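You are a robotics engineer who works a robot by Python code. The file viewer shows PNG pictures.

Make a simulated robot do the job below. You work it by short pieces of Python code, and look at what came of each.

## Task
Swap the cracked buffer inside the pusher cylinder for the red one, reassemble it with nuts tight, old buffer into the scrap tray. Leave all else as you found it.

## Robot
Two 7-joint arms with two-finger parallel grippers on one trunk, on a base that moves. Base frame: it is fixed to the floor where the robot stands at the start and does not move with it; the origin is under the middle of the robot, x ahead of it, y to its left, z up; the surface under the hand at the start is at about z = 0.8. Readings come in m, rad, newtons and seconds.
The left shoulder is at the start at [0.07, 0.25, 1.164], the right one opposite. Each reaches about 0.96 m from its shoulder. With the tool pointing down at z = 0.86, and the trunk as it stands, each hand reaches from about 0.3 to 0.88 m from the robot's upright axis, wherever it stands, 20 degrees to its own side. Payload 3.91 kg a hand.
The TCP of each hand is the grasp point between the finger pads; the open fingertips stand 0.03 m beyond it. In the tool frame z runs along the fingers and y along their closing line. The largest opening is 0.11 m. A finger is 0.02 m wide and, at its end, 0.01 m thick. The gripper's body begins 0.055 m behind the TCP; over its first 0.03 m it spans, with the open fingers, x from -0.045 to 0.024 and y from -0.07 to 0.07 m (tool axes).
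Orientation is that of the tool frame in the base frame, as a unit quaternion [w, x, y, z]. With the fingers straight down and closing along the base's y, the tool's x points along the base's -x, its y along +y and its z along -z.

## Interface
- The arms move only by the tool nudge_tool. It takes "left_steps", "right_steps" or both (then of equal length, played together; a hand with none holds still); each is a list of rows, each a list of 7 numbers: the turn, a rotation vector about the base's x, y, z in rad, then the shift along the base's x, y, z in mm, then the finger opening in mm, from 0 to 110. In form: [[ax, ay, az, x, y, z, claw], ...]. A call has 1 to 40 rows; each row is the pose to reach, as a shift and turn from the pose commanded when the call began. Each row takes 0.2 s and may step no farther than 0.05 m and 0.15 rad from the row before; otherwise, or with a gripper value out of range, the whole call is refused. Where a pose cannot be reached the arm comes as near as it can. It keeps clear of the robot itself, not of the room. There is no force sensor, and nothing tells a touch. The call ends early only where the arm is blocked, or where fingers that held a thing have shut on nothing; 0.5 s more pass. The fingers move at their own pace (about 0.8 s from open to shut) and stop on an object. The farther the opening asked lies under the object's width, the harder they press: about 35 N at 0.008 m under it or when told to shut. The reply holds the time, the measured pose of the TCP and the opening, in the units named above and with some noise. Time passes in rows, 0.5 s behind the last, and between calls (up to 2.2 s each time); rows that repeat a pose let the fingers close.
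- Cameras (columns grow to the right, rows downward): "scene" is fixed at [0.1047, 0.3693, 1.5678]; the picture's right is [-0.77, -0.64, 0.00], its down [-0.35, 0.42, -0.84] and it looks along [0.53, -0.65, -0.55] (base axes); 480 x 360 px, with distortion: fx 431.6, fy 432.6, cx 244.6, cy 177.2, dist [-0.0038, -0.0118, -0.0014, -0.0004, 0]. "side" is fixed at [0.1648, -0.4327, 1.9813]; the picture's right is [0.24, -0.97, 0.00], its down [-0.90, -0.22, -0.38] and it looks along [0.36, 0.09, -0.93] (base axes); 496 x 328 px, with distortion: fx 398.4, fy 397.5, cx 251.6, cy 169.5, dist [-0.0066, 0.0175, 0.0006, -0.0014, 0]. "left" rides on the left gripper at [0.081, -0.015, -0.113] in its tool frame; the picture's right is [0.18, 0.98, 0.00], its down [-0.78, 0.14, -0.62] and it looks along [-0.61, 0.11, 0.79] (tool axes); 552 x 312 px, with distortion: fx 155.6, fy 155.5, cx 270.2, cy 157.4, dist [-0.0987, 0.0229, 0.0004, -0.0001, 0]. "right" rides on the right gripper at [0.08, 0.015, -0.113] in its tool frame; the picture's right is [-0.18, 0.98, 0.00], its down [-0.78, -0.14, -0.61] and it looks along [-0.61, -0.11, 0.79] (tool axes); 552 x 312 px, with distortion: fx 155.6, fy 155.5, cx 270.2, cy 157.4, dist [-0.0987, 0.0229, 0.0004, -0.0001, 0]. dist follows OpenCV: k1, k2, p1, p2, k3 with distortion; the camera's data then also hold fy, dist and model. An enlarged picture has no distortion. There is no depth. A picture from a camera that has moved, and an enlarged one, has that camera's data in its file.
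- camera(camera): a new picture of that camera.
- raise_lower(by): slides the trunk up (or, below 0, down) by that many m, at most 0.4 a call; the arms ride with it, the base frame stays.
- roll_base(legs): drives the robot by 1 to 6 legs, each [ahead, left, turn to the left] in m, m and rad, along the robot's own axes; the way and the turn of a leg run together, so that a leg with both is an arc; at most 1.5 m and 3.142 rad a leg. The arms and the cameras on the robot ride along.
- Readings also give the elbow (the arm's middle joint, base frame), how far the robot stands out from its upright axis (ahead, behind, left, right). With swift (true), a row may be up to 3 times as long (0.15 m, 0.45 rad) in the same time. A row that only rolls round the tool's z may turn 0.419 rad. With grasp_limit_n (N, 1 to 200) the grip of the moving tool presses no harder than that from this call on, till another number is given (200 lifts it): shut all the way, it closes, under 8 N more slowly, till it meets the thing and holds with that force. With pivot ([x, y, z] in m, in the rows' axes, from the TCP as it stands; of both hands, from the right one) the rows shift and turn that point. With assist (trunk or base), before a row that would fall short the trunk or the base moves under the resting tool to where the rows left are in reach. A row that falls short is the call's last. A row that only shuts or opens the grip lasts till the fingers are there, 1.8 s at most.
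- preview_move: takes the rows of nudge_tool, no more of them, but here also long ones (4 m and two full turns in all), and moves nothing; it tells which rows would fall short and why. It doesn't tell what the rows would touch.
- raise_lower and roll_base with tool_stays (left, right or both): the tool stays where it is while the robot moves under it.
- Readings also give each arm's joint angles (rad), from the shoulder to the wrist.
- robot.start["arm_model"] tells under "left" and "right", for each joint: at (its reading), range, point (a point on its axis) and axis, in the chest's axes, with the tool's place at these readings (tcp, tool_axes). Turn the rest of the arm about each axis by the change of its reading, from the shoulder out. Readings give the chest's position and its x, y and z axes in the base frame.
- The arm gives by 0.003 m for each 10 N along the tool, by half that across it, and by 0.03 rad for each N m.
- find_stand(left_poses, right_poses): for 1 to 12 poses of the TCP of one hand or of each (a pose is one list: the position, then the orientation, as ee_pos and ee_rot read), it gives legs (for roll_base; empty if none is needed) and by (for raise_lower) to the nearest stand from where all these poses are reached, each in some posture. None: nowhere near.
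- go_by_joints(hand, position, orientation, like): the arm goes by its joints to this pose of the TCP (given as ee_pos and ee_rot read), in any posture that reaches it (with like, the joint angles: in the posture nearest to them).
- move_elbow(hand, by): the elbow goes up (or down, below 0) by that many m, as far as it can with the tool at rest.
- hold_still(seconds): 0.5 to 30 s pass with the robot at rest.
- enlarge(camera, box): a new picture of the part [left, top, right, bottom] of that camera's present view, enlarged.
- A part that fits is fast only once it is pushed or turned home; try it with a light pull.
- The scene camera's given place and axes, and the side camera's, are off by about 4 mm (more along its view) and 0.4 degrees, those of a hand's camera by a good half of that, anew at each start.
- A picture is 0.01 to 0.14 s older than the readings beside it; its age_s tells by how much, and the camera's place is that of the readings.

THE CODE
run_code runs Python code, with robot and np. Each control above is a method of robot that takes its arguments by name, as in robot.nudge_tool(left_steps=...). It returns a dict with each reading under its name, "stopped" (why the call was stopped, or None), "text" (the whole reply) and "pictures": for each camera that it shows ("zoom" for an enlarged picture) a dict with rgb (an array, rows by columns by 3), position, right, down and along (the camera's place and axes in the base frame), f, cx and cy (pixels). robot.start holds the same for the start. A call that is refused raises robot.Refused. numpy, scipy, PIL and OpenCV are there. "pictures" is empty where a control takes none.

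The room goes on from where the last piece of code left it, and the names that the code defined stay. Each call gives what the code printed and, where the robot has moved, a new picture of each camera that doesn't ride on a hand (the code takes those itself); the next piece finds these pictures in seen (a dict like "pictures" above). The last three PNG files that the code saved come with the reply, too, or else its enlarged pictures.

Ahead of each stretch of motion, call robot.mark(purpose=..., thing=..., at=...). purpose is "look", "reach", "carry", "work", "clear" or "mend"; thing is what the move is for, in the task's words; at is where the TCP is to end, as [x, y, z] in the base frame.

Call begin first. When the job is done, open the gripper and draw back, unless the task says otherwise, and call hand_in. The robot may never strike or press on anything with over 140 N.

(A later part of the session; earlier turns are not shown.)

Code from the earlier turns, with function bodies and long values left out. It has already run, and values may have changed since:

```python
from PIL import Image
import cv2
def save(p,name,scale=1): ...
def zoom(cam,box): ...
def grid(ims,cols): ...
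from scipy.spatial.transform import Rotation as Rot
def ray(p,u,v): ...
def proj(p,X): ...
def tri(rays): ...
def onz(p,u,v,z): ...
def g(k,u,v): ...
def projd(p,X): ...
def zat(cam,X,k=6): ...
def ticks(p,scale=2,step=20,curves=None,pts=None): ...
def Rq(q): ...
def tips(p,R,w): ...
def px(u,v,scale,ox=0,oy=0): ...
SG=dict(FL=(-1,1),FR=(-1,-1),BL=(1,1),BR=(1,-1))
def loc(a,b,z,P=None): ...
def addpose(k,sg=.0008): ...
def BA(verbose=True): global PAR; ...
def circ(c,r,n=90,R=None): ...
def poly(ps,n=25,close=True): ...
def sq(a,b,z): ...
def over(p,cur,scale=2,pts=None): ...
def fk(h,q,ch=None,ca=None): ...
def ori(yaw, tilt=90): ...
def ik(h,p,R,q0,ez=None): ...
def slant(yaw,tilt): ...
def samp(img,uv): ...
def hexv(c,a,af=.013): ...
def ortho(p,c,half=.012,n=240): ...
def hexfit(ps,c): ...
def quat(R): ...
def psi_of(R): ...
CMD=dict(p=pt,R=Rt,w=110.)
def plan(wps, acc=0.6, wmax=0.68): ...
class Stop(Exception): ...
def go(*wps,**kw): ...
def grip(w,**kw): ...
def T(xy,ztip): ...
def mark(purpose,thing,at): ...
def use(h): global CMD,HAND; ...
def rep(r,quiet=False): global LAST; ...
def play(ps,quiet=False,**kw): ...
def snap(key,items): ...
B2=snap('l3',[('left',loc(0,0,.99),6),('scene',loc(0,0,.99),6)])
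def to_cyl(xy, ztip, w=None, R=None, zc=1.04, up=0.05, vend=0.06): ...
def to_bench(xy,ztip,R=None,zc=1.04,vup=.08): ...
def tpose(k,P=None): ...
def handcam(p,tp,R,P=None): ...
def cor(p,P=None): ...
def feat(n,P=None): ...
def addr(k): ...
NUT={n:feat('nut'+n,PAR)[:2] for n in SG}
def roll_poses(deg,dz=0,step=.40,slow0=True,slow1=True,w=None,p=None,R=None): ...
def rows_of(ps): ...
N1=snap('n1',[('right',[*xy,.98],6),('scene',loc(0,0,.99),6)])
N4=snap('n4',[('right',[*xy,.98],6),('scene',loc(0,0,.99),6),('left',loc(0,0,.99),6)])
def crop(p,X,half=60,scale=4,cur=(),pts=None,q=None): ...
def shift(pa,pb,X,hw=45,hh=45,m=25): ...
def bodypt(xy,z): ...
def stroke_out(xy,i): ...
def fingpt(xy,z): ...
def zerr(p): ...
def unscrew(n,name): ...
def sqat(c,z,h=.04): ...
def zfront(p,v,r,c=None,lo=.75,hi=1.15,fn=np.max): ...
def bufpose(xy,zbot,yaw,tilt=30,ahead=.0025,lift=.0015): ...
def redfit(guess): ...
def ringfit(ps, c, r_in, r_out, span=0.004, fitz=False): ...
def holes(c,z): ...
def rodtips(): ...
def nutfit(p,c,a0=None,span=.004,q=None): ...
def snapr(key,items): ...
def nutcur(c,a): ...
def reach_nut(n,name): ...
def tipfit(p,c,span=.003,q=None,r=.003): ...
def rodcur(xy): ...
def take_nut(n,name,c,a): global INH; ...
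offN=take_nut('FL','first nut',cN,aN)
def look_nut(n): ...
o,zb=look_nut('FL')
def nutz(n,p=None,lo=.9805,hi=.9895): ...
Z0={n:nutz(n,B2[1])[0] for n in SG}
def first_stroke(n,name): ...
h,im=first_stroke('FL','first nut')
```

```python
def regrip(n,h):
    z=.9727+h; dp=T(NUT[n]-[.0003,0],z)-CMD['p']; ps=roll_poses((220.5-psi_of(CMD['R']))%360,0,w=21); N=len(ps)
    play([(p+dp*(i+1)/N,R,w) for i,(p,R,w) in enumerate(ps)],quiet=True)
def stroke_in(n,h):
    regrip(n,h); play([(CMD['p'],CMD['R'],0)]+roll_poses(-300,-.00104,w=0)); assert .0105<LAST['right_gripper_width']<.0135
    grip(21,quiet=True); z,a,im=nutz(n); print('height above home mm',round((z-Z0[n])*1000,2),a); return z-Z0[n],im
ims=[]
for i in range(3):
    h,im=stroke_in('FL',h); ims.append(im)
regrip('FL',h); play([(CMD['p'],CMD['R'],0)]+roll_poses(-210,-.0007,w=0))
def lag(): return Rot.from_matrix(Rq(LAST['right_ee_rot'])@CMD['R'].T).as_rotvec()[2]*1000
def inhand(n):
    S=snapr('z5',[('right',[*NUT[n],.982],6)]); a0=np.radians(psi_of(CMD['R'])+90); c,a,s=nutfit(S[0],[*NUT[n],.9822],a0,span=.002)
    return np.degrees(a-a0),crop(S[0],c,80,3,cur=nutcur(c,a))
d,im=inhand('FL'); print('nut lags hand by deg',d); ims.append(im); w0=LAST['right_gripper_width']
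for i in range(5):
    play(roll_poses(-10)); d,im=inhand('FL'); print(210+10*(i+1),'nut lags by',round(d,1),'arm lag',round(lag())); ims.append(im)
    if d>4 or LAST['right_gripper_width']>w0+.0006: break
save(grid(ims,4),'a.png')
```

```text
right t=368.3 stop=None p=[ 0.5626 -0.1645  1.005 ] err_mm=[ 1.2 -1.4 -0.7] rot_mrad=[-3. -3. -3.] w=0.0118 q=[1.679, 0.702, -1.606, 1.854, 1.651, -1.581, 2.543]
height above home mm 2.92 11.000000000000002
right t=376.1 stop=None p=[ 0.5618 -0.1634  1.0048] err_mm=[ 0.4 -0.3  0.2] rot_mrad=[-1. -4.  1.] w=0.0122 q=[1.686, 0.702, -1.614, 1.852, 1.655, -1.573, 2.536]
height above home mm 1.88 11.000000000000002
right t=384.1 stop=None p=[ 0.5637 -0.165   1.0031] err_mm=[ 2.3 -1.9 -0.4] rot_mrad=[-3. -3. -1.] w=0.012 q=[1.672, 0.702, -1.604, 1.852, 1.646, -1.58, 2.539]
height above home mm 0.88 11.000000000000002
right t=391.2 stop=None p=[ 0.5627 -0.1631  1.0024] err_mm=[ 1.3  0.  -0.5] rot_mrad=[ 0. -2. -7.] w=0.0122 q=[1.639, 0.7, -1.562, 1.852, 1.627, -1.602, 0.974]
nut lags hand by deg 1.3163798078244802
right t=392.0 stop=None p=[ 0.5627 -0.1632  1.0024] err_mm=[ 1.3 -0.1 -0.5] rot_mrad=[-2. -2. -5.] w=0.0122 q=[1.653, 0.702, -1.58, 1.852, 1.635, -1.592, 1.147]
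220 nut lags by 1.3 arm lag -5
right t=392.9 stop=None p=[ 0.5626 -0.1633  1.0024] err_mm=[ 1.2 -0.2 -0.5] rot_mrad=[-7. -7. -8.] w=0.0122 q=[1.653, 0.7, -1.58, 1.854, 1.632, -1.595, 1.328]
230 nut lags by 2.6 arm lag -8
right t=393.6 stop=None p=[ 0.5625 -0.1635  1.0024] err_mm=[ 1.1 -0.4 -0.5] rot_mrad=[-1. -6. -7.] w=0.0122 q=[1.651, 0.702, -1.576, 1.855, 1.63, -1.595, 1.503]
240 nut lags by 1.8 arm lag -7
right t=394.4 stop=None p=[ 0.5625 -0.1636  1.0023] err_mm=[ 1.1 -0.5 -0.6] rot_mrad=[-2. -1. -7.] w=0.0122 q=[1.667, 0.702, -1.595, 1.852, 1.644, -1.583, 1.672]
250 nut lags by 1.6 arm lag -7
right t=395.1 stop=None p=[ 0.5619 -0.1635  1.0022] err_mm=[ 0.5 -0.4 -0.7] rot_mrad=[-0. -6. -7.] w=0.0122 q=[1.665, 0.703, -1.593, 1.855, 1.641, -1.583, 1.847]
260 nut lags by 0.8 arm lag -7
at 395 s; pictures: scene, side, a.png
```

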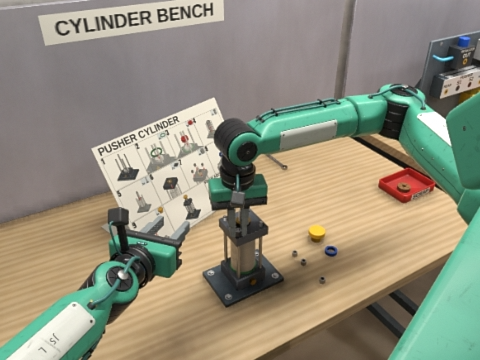

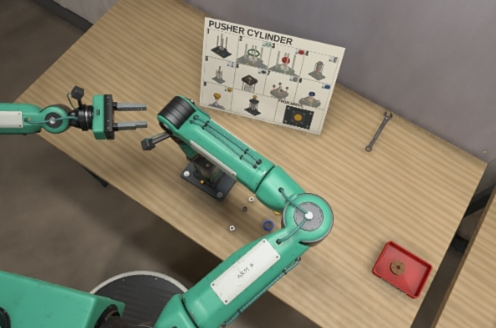

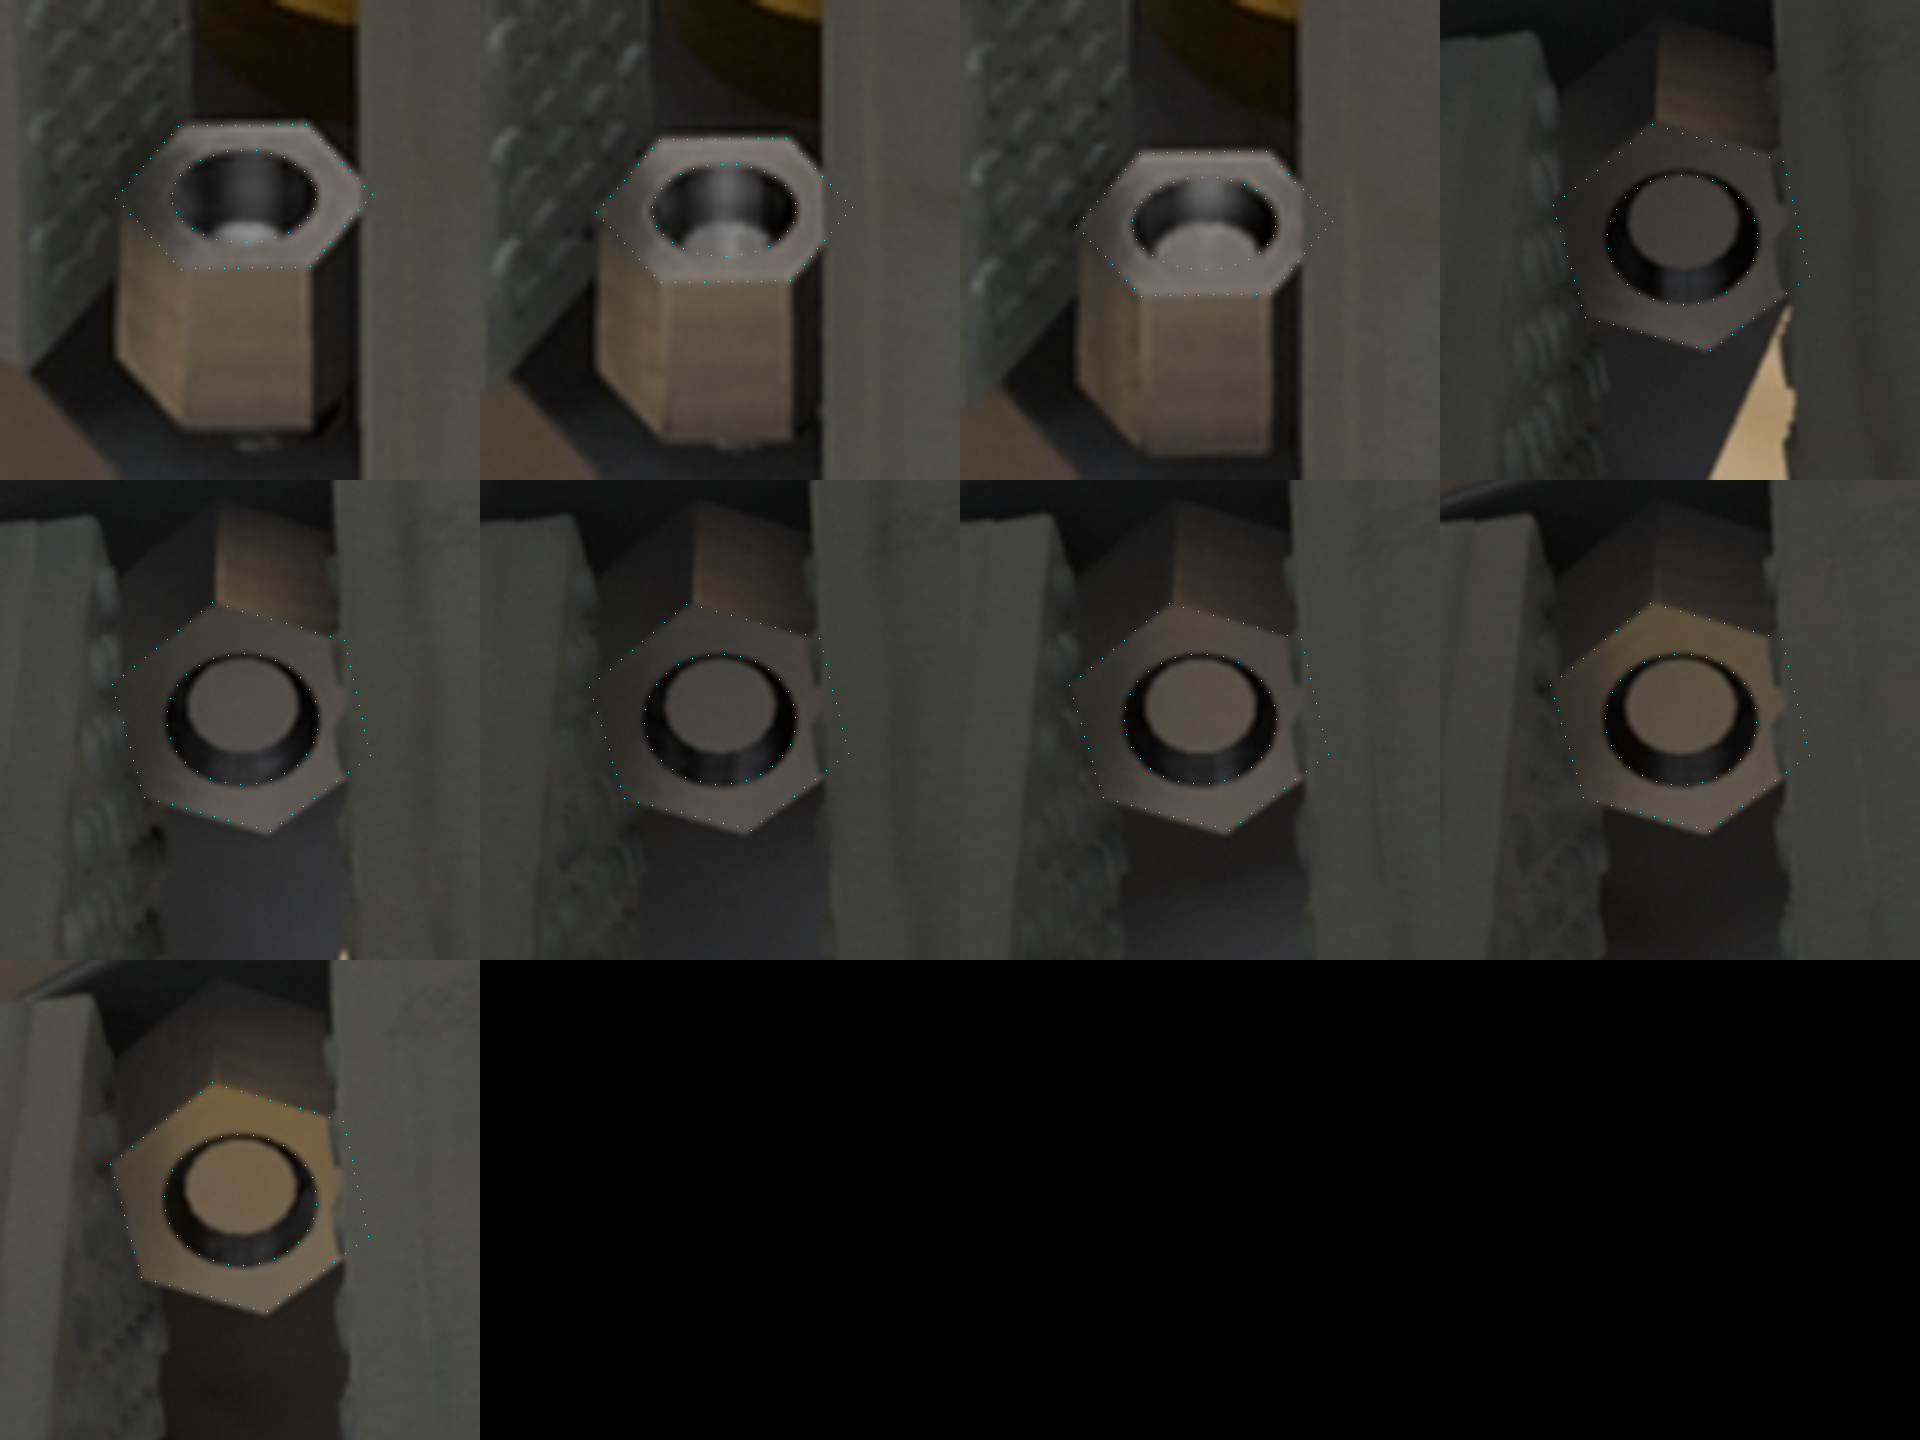

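```python
ims=[];tot=260
for i in range(4):
    play(roll_poses(-15)); tot+=15; d,im=inhand('FL'); print(tot,'nut lags by',round(d,1),'arm lag',round(lag())); ims.append(im)
    if d>5 or LAST['right_gripper_width']>w0+.0006: break
ims.append(crop(N1[0],[*NUT['FL'],.982],80,3))
save(grid(ims,3),'a.png')
```

```text
right t=395.8 stop=None p=[ 0.5617 -0.1636  1.0022] err_mm=[ 0.3 -0.5 -0.7] rot_mrad=[-2. -8. -0.] w=0.0122 q=[1.663, 0.703, -1.592, 1.855, 1.639, -1.585, 2.103]
275 nut lags by 2.1 arm lag 0
right t=396.5 stop=None p=[ 0.5616 -0.1635  1.0022] err_mm=[ 0.2 -0.4 -0.7] rot_mrad=[-3. -1.  0.] w=0.0123 q=[1.677, 0.7, -1.613, 1.852, 1.651, -1.576, 2.361]
290 nut lags by 3.5 arm lag 0
right t=397.2 stop=None p=[ 0.5615 -0.1633  1.0021] err_mm=[ 0.1 -0.2 -0.8] rot_mrad=[-7.  1.  9.] w=0.0123 q=[1.676, 0.696, -1.613, 1.847, 1.651, -1.58, 2.618]
305 nut lags by 1.8 arm lag 9
right t=398.0 stop=None p=[ 0.5626 -0.1627  1.002 ] err_mm=[ 1.2  0.4 -0.9] rot_mrad=[-1.  2.  2.] w=0.0129 q=[1.672, 0.7, -1.607, 1.852, 1.649, -1.576, 2.885]
320 nut lags by 14.7 arm lag 2
at 398 s; pictures: scene, side, a.png
```

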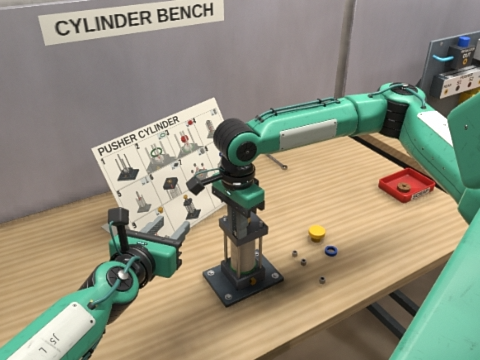

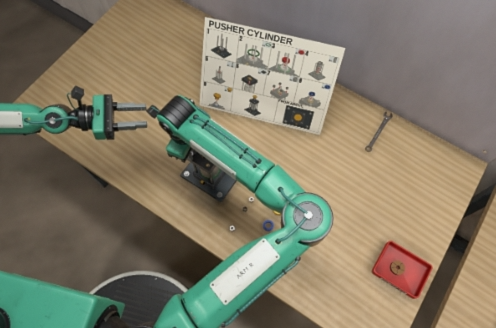

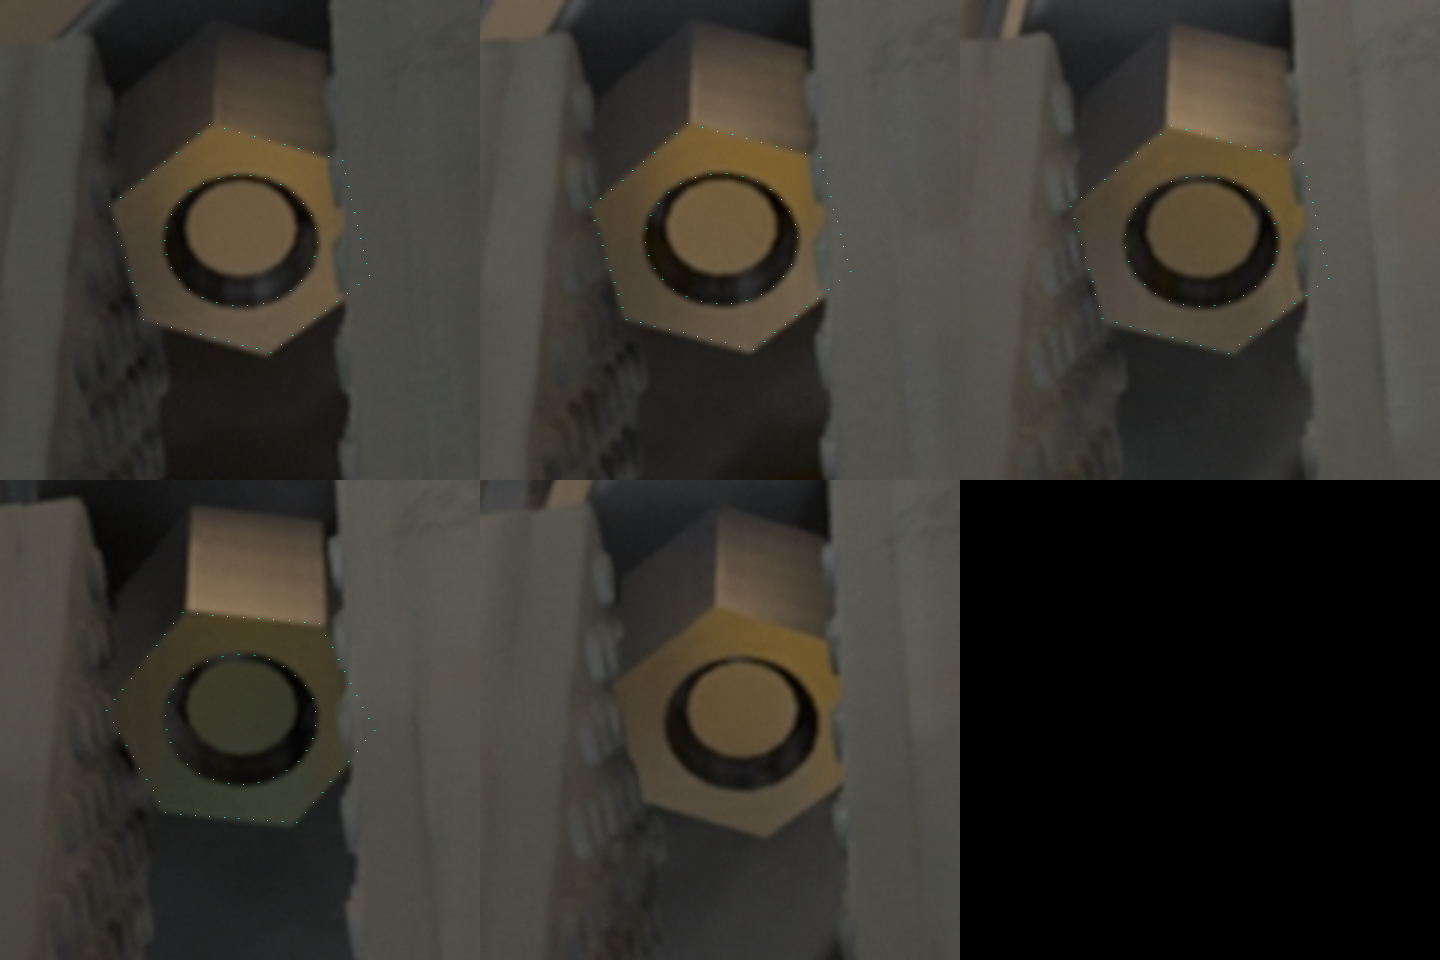

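```python
mark('clear','first nut',T(NUT['FL'],1.03)); grip(22)
cN,aN=reach_nut('BR','second nut')
z,a,im=nutz('FL'); print('FL above home mm',(z-Z0['FL'])*1000,a); save(im,'b.png')
offN=take_nut('BR','second nut',cN,aN)
```

```text
right t=398.6 stop=None p=[ 0.5608 -0.1623  1.002 ] err_mm=[-0.6  0.8 -0.9] rot_mrad=[-1.  2.  0.] w=0.0219 q=[1.672, 0.698, -1.607, 1.852, 1.649, -1.576, 2.889]
right t=404.6 stop=None p=[ 0.4942 -0.3322  0.8494] err_mm=[ 0.3  2.1 -0.6] rot_mrad=[2. 4. 2.] w=0.0252 q=[1.396, 1.138, -1.689, 2.018, 1.382, -1.354, -0.326]
hand [ 0.4931 -0.3327  0.8123] 160.9803385032868 39.37211227416992 scene [ 0.4935 -0.3324  0.8123] 150.31166203960774 11.90571403503418
FL above home mm -0.31999999999998696 3.0000000000000004
right t=405.5 stop=None p=[ 0.4926 -0.3334  0.8319] err_mm=[ 0.1 -0.  -1.4] rot_mrad=[2. 1. 1.] w=0.0252 q=[1.367, 1.133, -1.698, 2.009, 1.356, -1.325, -0.332]
right t=406.2 stop=None p=[ 0.4925 -0.3336  0.832 ] err_mm=[-0.  -0.2 -1.3] rot_mrad=[2. 4. 1.] w=0.0118 q=[1.367, 1.133, -1.698, 2.009, 1.356, -1.325, -0.332]
in hand mm [-0.52    0.1394 19.5175]
right t=411.8 stop=None p=[ 0.5967 -0.2367  1.0357] err_mm=[-0.6  0.  -0.3] rot_mrad=[-1.  2. -2.] w=0.0118 q=[1.623, 0.799, -1.464, 1.744, 1.63, -1.705, -2.897]
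rod seen [ 0.5981 -0.237   0.981 ] 10.524816 nut-rod mm [-1.3994 -0.1812 22.5872]
at 412 s; pictures: scene, side, b.png, a.png
```

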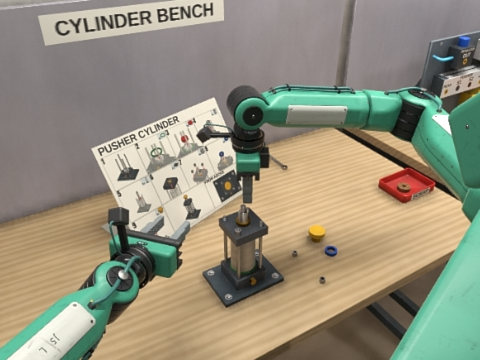

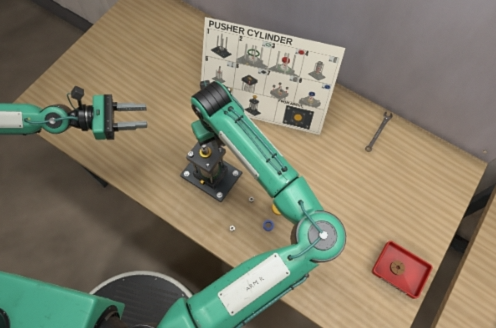

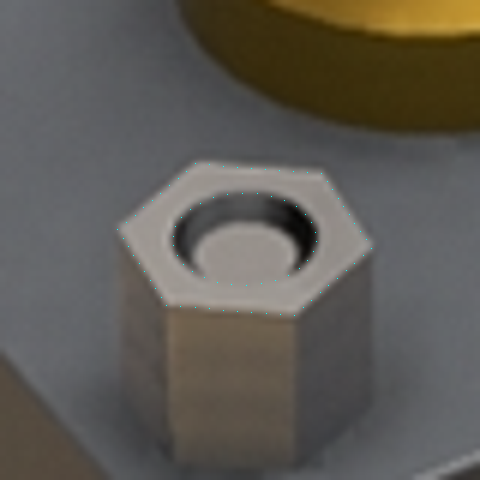

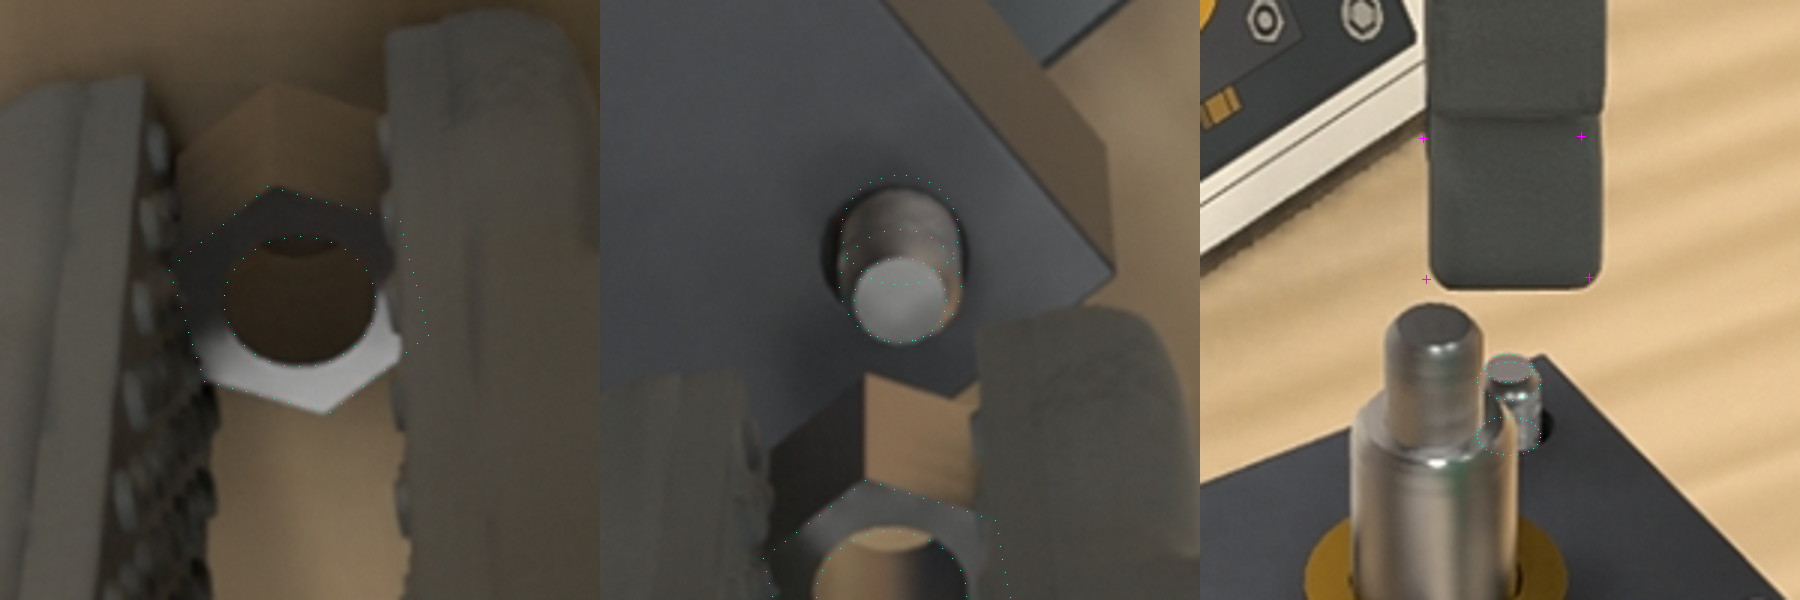

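```python
def put_on(n,offN):
    go(dict(p=T(CMD['p'][:2]-offN[:2]*.85,.9852),v=.035)); o,zb=look_nut(n); Image.open('a.png').save('b.png')
    if np.linalg.norm(o)<.00095:
        go(dict(p=CMD['p']+[-o[0]*.6,-o[1]*.6,.9742-zb],v=.015)); o,zb=look_nut(n)
    return o,zb
o,zb=put_on('BR',offN)
```

```text
right t=412.8 stop=None p=[ 0.5976 -0.2369  1.0152] err_mm=[-0.8 -0.3  0. ] rot_mrad=[ 0.  0. -2.] w=0.0118 q=[1.59, 0.801, -1.475, 1.745, 1.6, -1.677, -2.899]
nut bottom [ 0.5975 -0.237   0.9831] nut-rod by hand cam [1.  0.4] by reading [0.5288 0.1863]
at 413 s; pictures: scene, side, a.png, b.png
```

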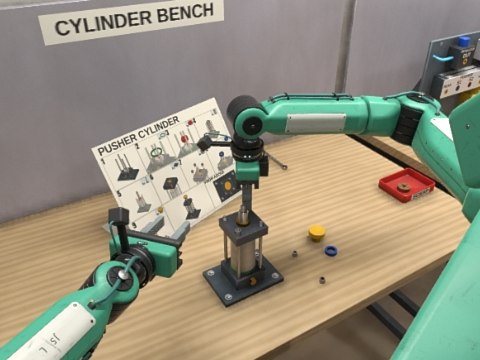

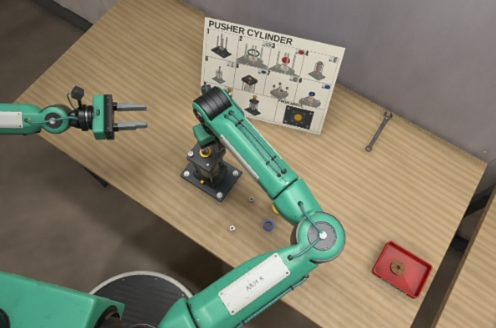

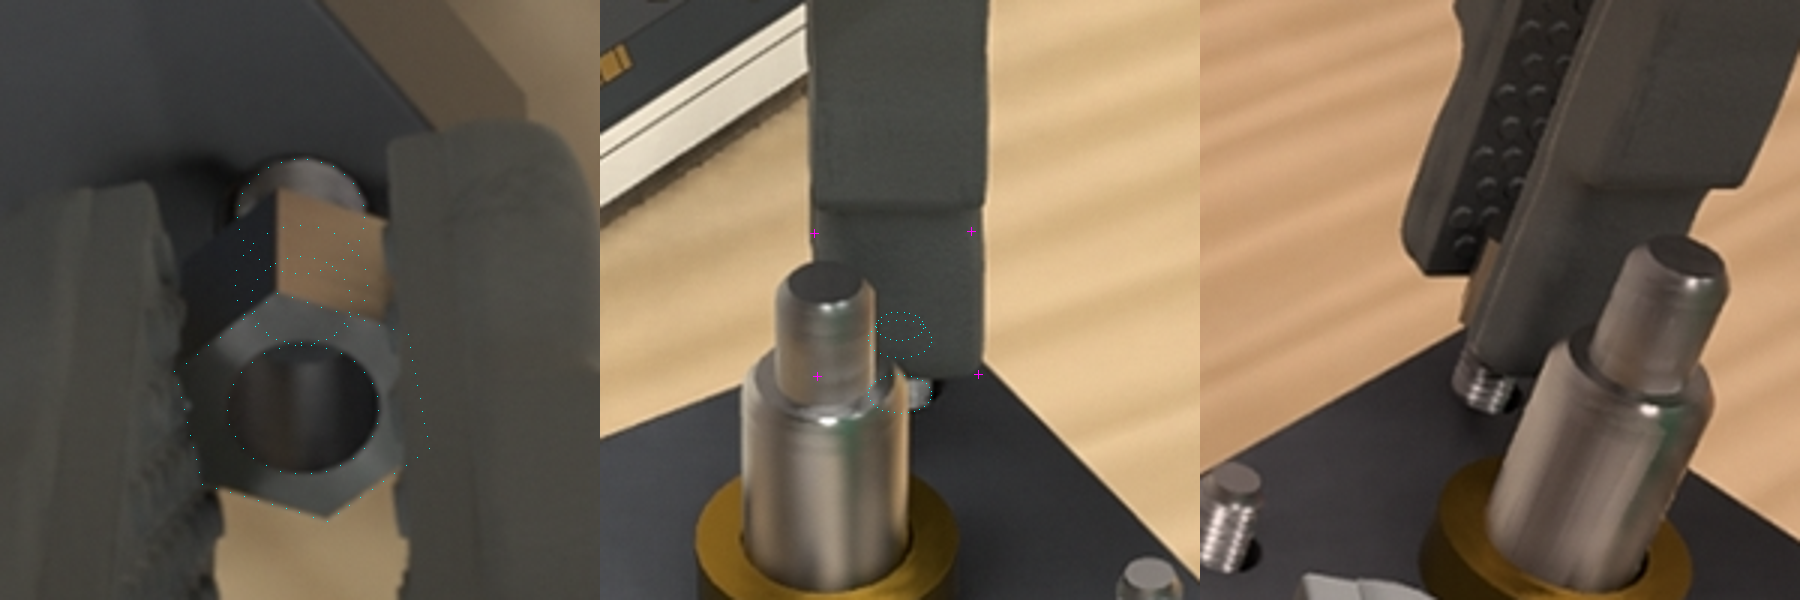

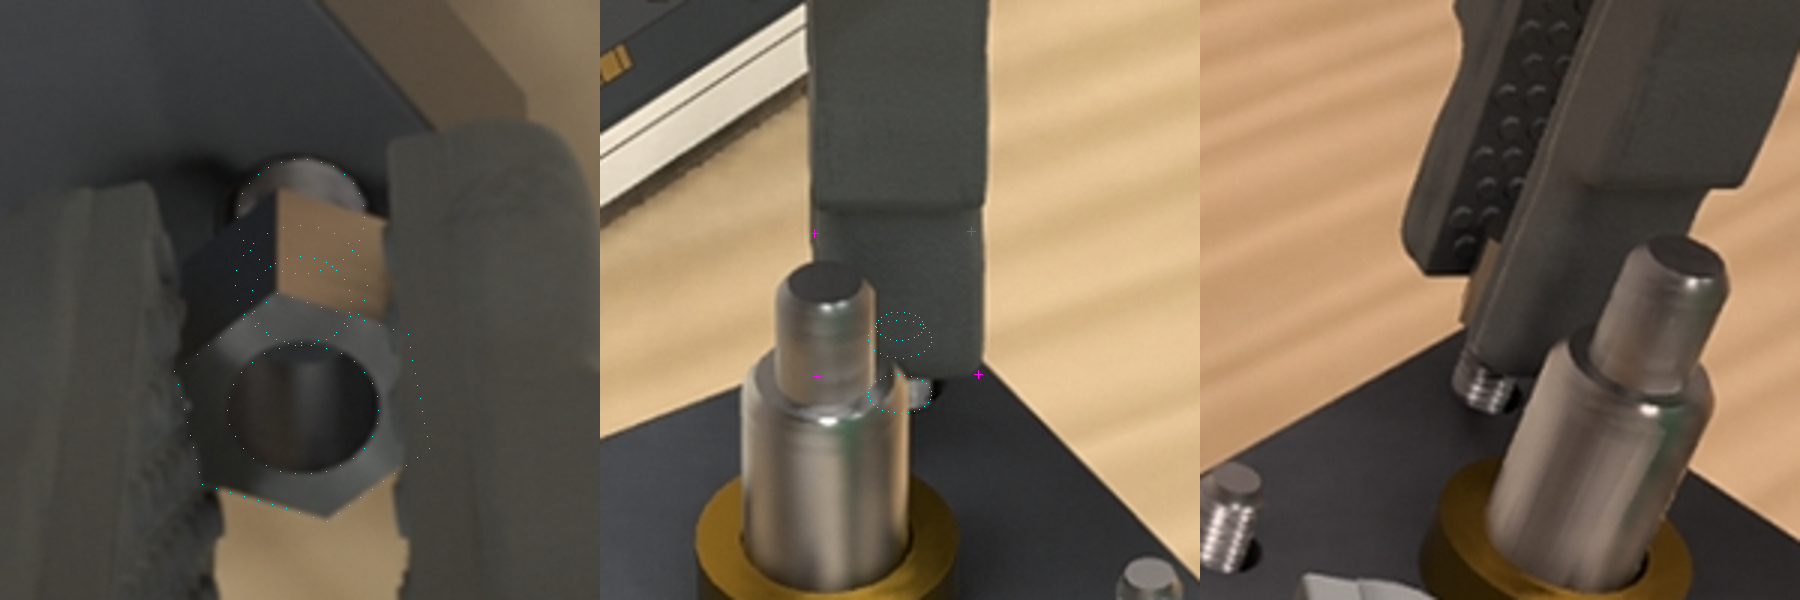

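```python
def run_down(n,name):
    h,im=first_stroke(n,name); ims=[im]
    if not .0035<h<.0044: save(grid(ims,4),'a.png'); print('check thread'); return
    for i in range(3):
        h2,im=stroke_in(n,h); ims.append(im)
        if not .0007<h-h2<.0014: save(grid(ims,4),'a.png'); print('check'); return
        h=h2
    regrip(n,h); a=roll_poses(-270,-.0009,w=0,slow1=False); play([(CMD['p'],CMD['R'],0)]+a+roll_poses(-48,-.0001,step=.13,slow0=False,slow1=False,w=0,p=a[-1][0],R=a[-1][1]))
    d,im=inhand(n); print('nut lags hand by deg',d); ims.append(im); save(grid(ims,3),'a.png')
go(dict(p=CMD['p']+[0,0,.9742-zb],v=.015)); o,zb=look_nut('BR'); Image.open('a.png').save('b.png')
if zb<.9775: run_down('BR','second nut')
```

```text
right t=414.0 stop=None p=[ 0.599  -0.2363  1.0077] err_mm=[0.6 0.3 1.4] rot_mrad=[-3.  1. -2.] w=0.0118 q=[1.6, 0.801, -1.503, 1.745, 1.606, -1.658, -2.901]
nut bottom [ 0.5987 -0.2364  0.9765] nut-rod by hand cam [-0.2  2.4] by reading [1.7633 0.7474]
right t=417.4 stop=None p=[ 0.5966 -0.2361  1.0073] err_mm=[0.2 0.6 2.1] rot_mrad=[-2. -6.  2.] w=0.0118 q=[1.621, 0.808, -1.538, 1.758, 1.609, -1.627, 2.337]
height above home mm 3.9599999999995195 38.0
right t=425.2 stop=None p=[ 0.5974 -0.2371  1.0059] err_mm=[0.8 0.1 0.3] rot_mrad=[ 3.  0. -1.] w=0.0121 q=[1.609, 0.81, -1.525, 1.754, 1.607, -1.634, 2.337]
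height above home mm 2.88 13.0
right t=433.2 stop=None p=[ 0.5979 -0.237   1.0036] err_mm=[ 1.3  0.2 -0.9] rot_mrad=[ 2. -7. -2.] w=0.0121 q=[1.587, 0.81, -1.499, 1.759, 1.588, -1.644, 2.344]
height above home mm 1.84 7.0
right t=441.0 stop=None p=[ 0.5984 -0.2378  1.0031] err_mm=[ 1.8 -0.6 -0.4] rot_mrad=[-1. -7. -3.] w=0.012 q=[1.583, 0.81, -1.491, 1.759, 1.588, -1.653, 2.344]
height above home mm 0.8 12.000000000000002
right t=450.2 stop=None p=[ 0.5981 -0.2367  1.0024] err_mm=[ 1.5  0.5 -0.1] rot_mrad=[0. 3. 2.] w=0.0138 q=[1.566, 0.805, -1.47, 1.754, 1.583, -1.663, 2.649]
nut lags hand by deg 25.85557229967583
at 450 s; pictures: scene, side, b.png, a.png
```

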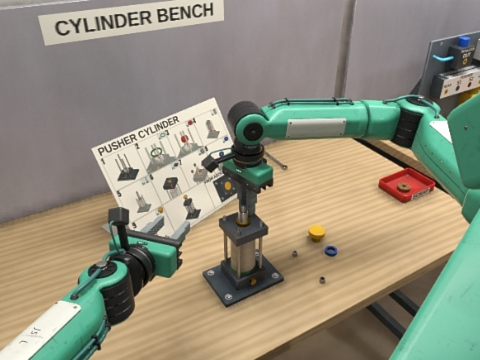

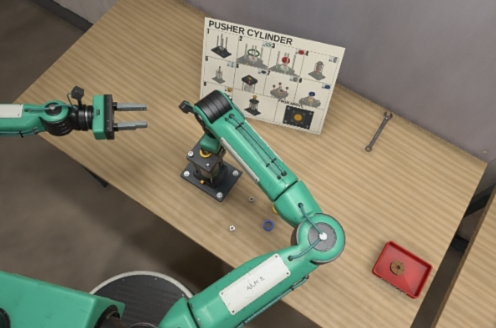

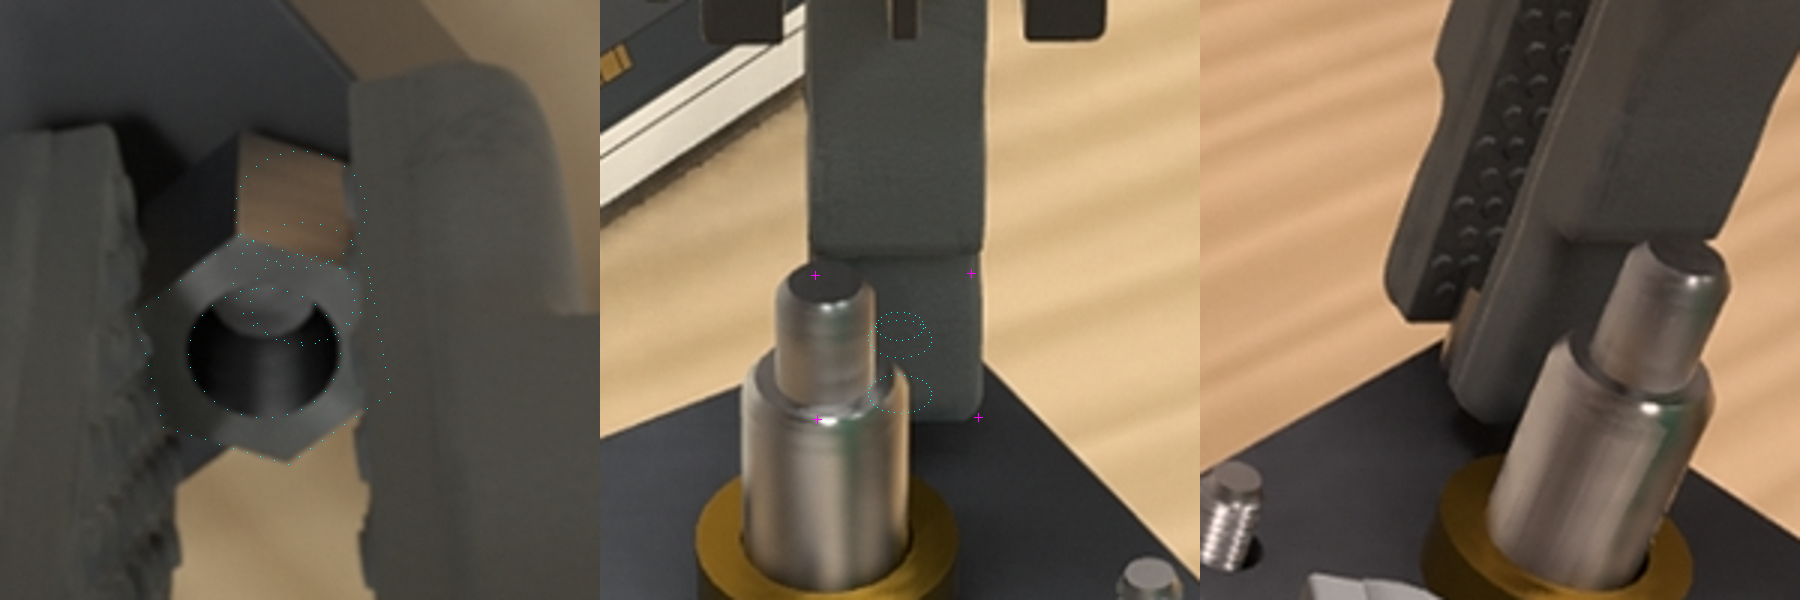

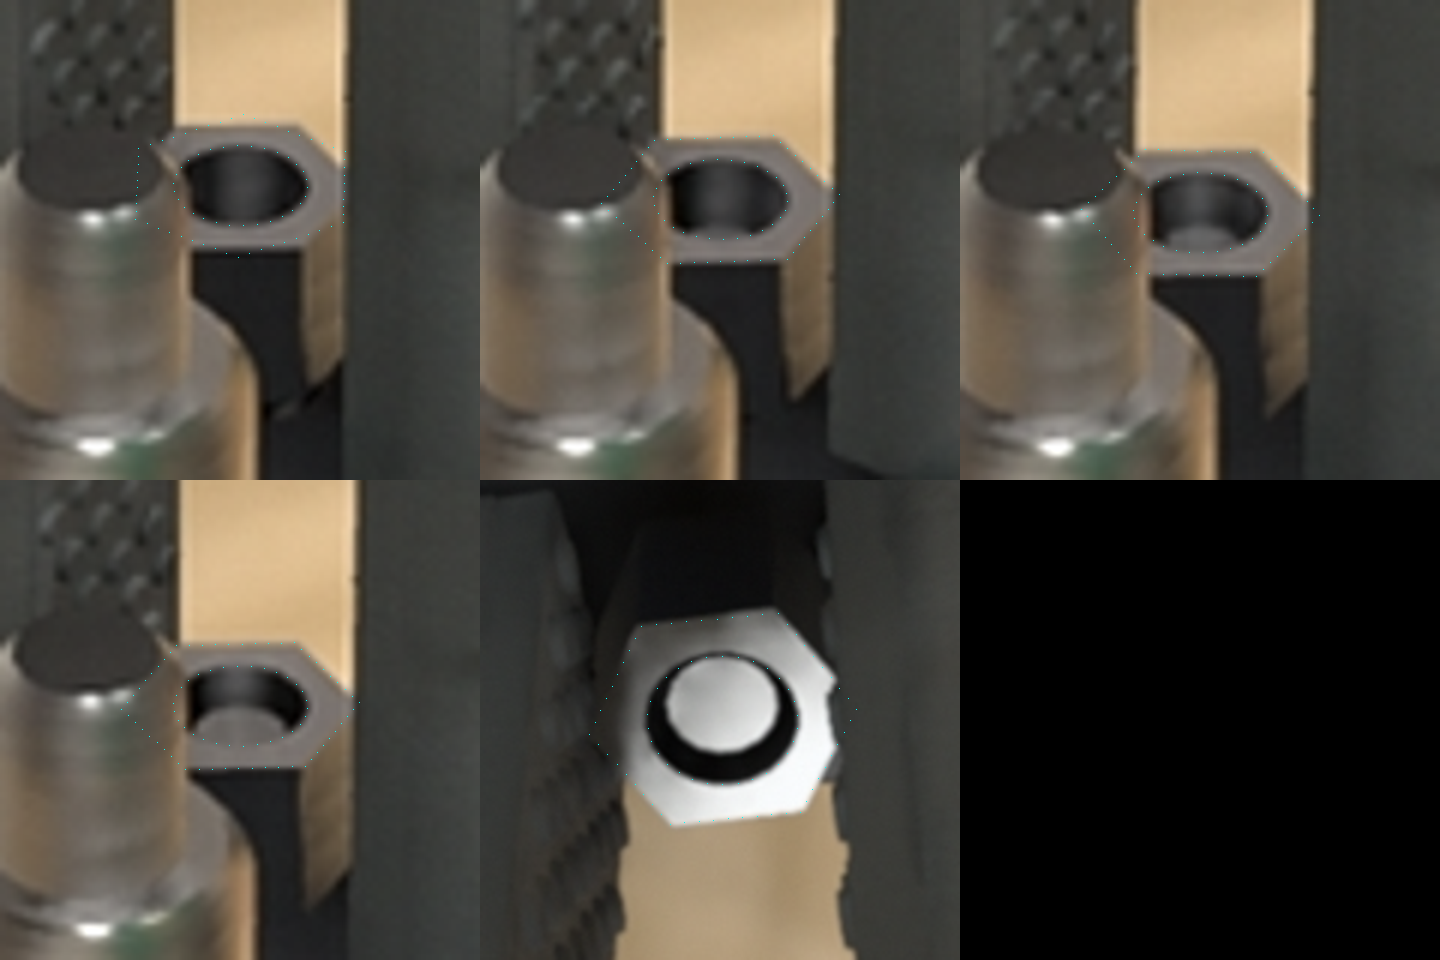

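```python
print(LAST['left_ee_pos'],LAST['left_joint angles'],LAST['left_elbow'],LAST['right_elbow'])
mark('clear','second nut',T(NUT['BR'],1.03)); grip(22)
cN,aN=reach_nut('FR','third nut')
z,a,im=nutz('BR'); print('BR above home mm',(z-Z0['BR'])*1000,a)
offN=take_nut('FR','third nut',cN,aN); Image.open('a.png').save('c.png')
if np.linalg.norm(offN[:2])<.0025:
    go(dict(p=T(CMD['p'][:2]-offN[:2]*.85,.9852),v=.035)); o,zb=look_nut('FR')
```

```text
[0.5993, -0.0097, 1.062] [1.583, 0.724, -1.754, 1.944, 0.047, -0.033, -1.669] [0.3804, 0.4998, 1.1586] [0.3601, -0.5232, 1.161]
right t=450.9 stop=None p=[ 0.5952 -0.2375  1.0019] err_mm=[-1.4 -0.3 -0.6] rot_mrad=[ 0.  3. -1.] w=0.0217 q=[1.566, 0.806, -1.47, 1.758, 1.585, -1.663, 2.653]
right t=456.8 stop=None p=[ 0.4253 -0.3097  0.8474] err_mm=[-0.8  0.6 -2.6] rot_mrad=[-1.  2.  2.] w=0.0246 q=[1.239, 1.199, -1.566, 2.227, 1.285, -1.407, -0.18]
hand [ 0.4255 -0.311   0.8123] 160.7517071706758 36.598941802978516 scene [ 0.4252 -0.3097  0.8123] 160.18598770969038 15.532651901245117
BR above home mm 0.040000000000040004 23.0
right t=457.8 stop=None p=[ 0.4248 -0.3117  0.8318] err_mm=[-0.8 -0.9 -1.5] rot_mrad=[-2. -1. -2.] w=0.0246 q=[1.239, 1.196, -1.609, 2.213, 1.258, -1.37, -0.178]
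right t=458.4 stop=None p=[ 0.4251 -0.3115  0.832 ] err_mm=[-0.5 -0.7 -1.3] rot_mrad=[ 2.  1. -2.] w=0.0121 q=[1.241, 1.194, -1.607, 2.213, 1.26, -1.37, -0.18]
in hand mm [-0.2411  0.0935 19.4109]
right t=464.1 stop=None p=[ 0.541  -0.2166  1.0352] err_mm=[-1.4  1.  -0.8] rot_mrad=[ 0.  0. -5.] w=0.0121 q=[1.552, 0.827, -1.358, 1.927, 1.625, -1.761, -2.742]
rod seen [ 0.5435 -0.2178  0.981 ] 8.710645 nut-rod mm [-1.3718  0.9861 23.1553]
right t=465.2 stop=None p=[ 0.5429 -0.2191  1.0145] err_mm=[-0.7 -0.7 -0.7] rot_mrad=[ 0.  0. -5.] w=0.0121 q=[1.518, 0.836, -1.372, 1.93, 1.59, -1.733, -2.752]
nut bottom [ 0.5434 -0.2194  0.9829] nut-rod by hand cam [-0.2 -1.6] by reading [ 1.0952 -1.6029]
at 465 s; pictures: scene, side, c.png, a.png
```

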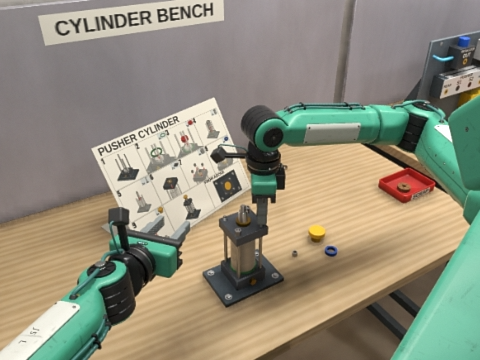

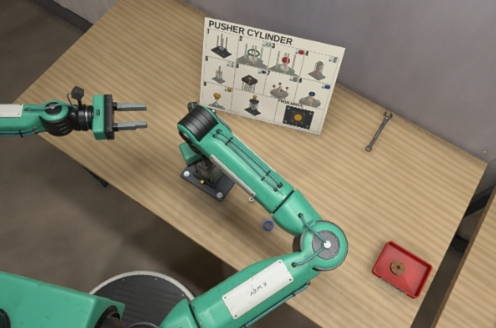

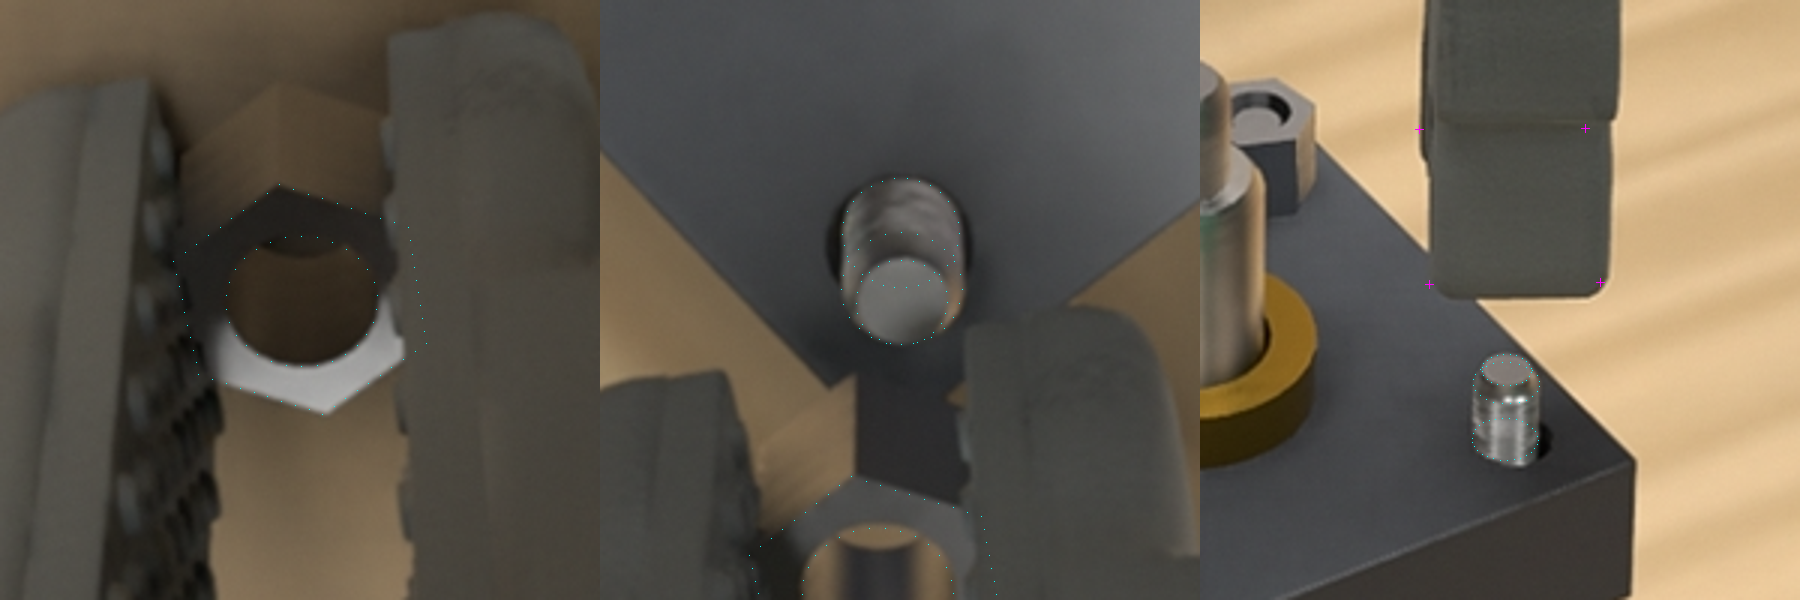

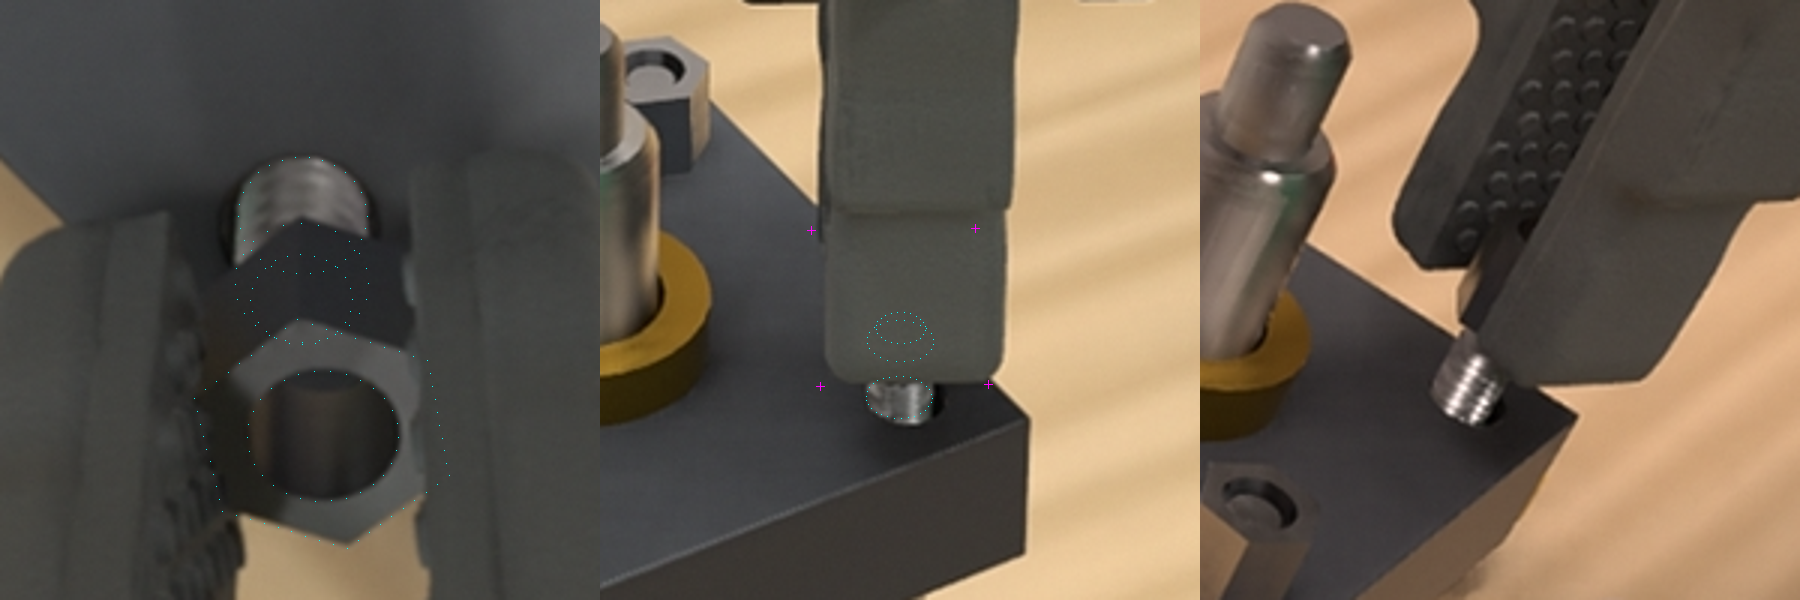

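```python
go(dict(p=CMD['p']+[.0002,.0012,-.0005],v=.015)); o,zb=look_nut('FR'); Image.open('a.png').save('c.png')
if np.linalg.norm(o)<.001:
    go(dict(p=CMD['p']+[-o[0]*.4,-o[1]*.4,.9742-zb],v=.015)); o,zb=look_nut('FR'); Image.open('a.png').save('b.png')
    if zb<.9775: run_down('FR','third nut')
```

```text
right t=465.9 stop=None p=[ 0.5437 -0.2175  1.0131] err_mm=[-0.1 -0.3 -1.6] rot_mrad=[ 0.  0. -5.] w=0.0121 q=[1.518, 0.831, -1.372, 1.927, 1.59, -1.733, -2.751]
nut bottom [ 0.5442 -0.2174  0.9823] nut-rod by hand cam [0.4 0.2] by reading [1.892  0.4029]
right t=466.7 stop=None p=[ 0.5431 -0.2172  1.0087] err_mm=[-0.5  0.1  2.1] rot_mrad=[ 1. -2. -5.] w=0.0121 q=[1.506, 0.834, -1.375, 1.932, 1.578, -1.723, -2.751]
nut bottom [ 0.5438 -0.2171  0.9769] nut-rod by hand cam [0.  2.2] by reading [1.4883 0.7187]
right t=470.0 stop=None p=[ 0.5422 -0.2176  1.0081] err_mm=[ 0.3 -0.   2.6] rot_mrad=[ 2. -1. -5.] w=0.0121 q=[1.508, 0.834, -1.382, 1.934, 1.576, -1.716, 2.489]
height above home mm 4.0399999999994884 7.0
right t=477.7 stop=None p=[ 0.5426 -0.2184  1.0057] err_mm=[ 0.6 -0.6  0. ] rot_mrad=[-2. -6. -3.] w=0.0119 q=[1.515, 0.84, -1.389, 1.941, 1.574, -1.712, 2.489]
height above home mm 3.0 10.0
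right t=486.0 stop=None p=[ 0.5438 -0.2194  1.0055] err_mm=[ 1.8 -1.6  0.8] rot_mrad=[ 1. -6. -3.] w=0.0121 q=[1.513, 0.841, -1.391, 1.939, 1.574, -1.709, 2.485]
height above home mm 1.92 9.0
right t=494.0 stop=None p=[ 0.5425 -0.2185  1.0039] err_mm=[ 0.5 -0.7  0.3] rot_mrad=[-4. -5. -9.] w=0.0121 q=[1.503, 0.838, -1.389, 1.941, 1.567, -1.707, 2.494]
height above home mm 0.88 12.000000000000002
right t=502.9 stop=None p=[ 0.5436 -0.218   1.0038] err_mm=[ 1.6 -0.2  1.2] rot_mrad=[ 4.  1. -6.] w=0.0122 q=[1.518, 0.841, -1.401, 1.936, 1.583, -1.7, 2.8]
nut lags hand by deg -3.0476387161561243
at 503 s; pictures: scene, side, c.png, b.png, a.png
```

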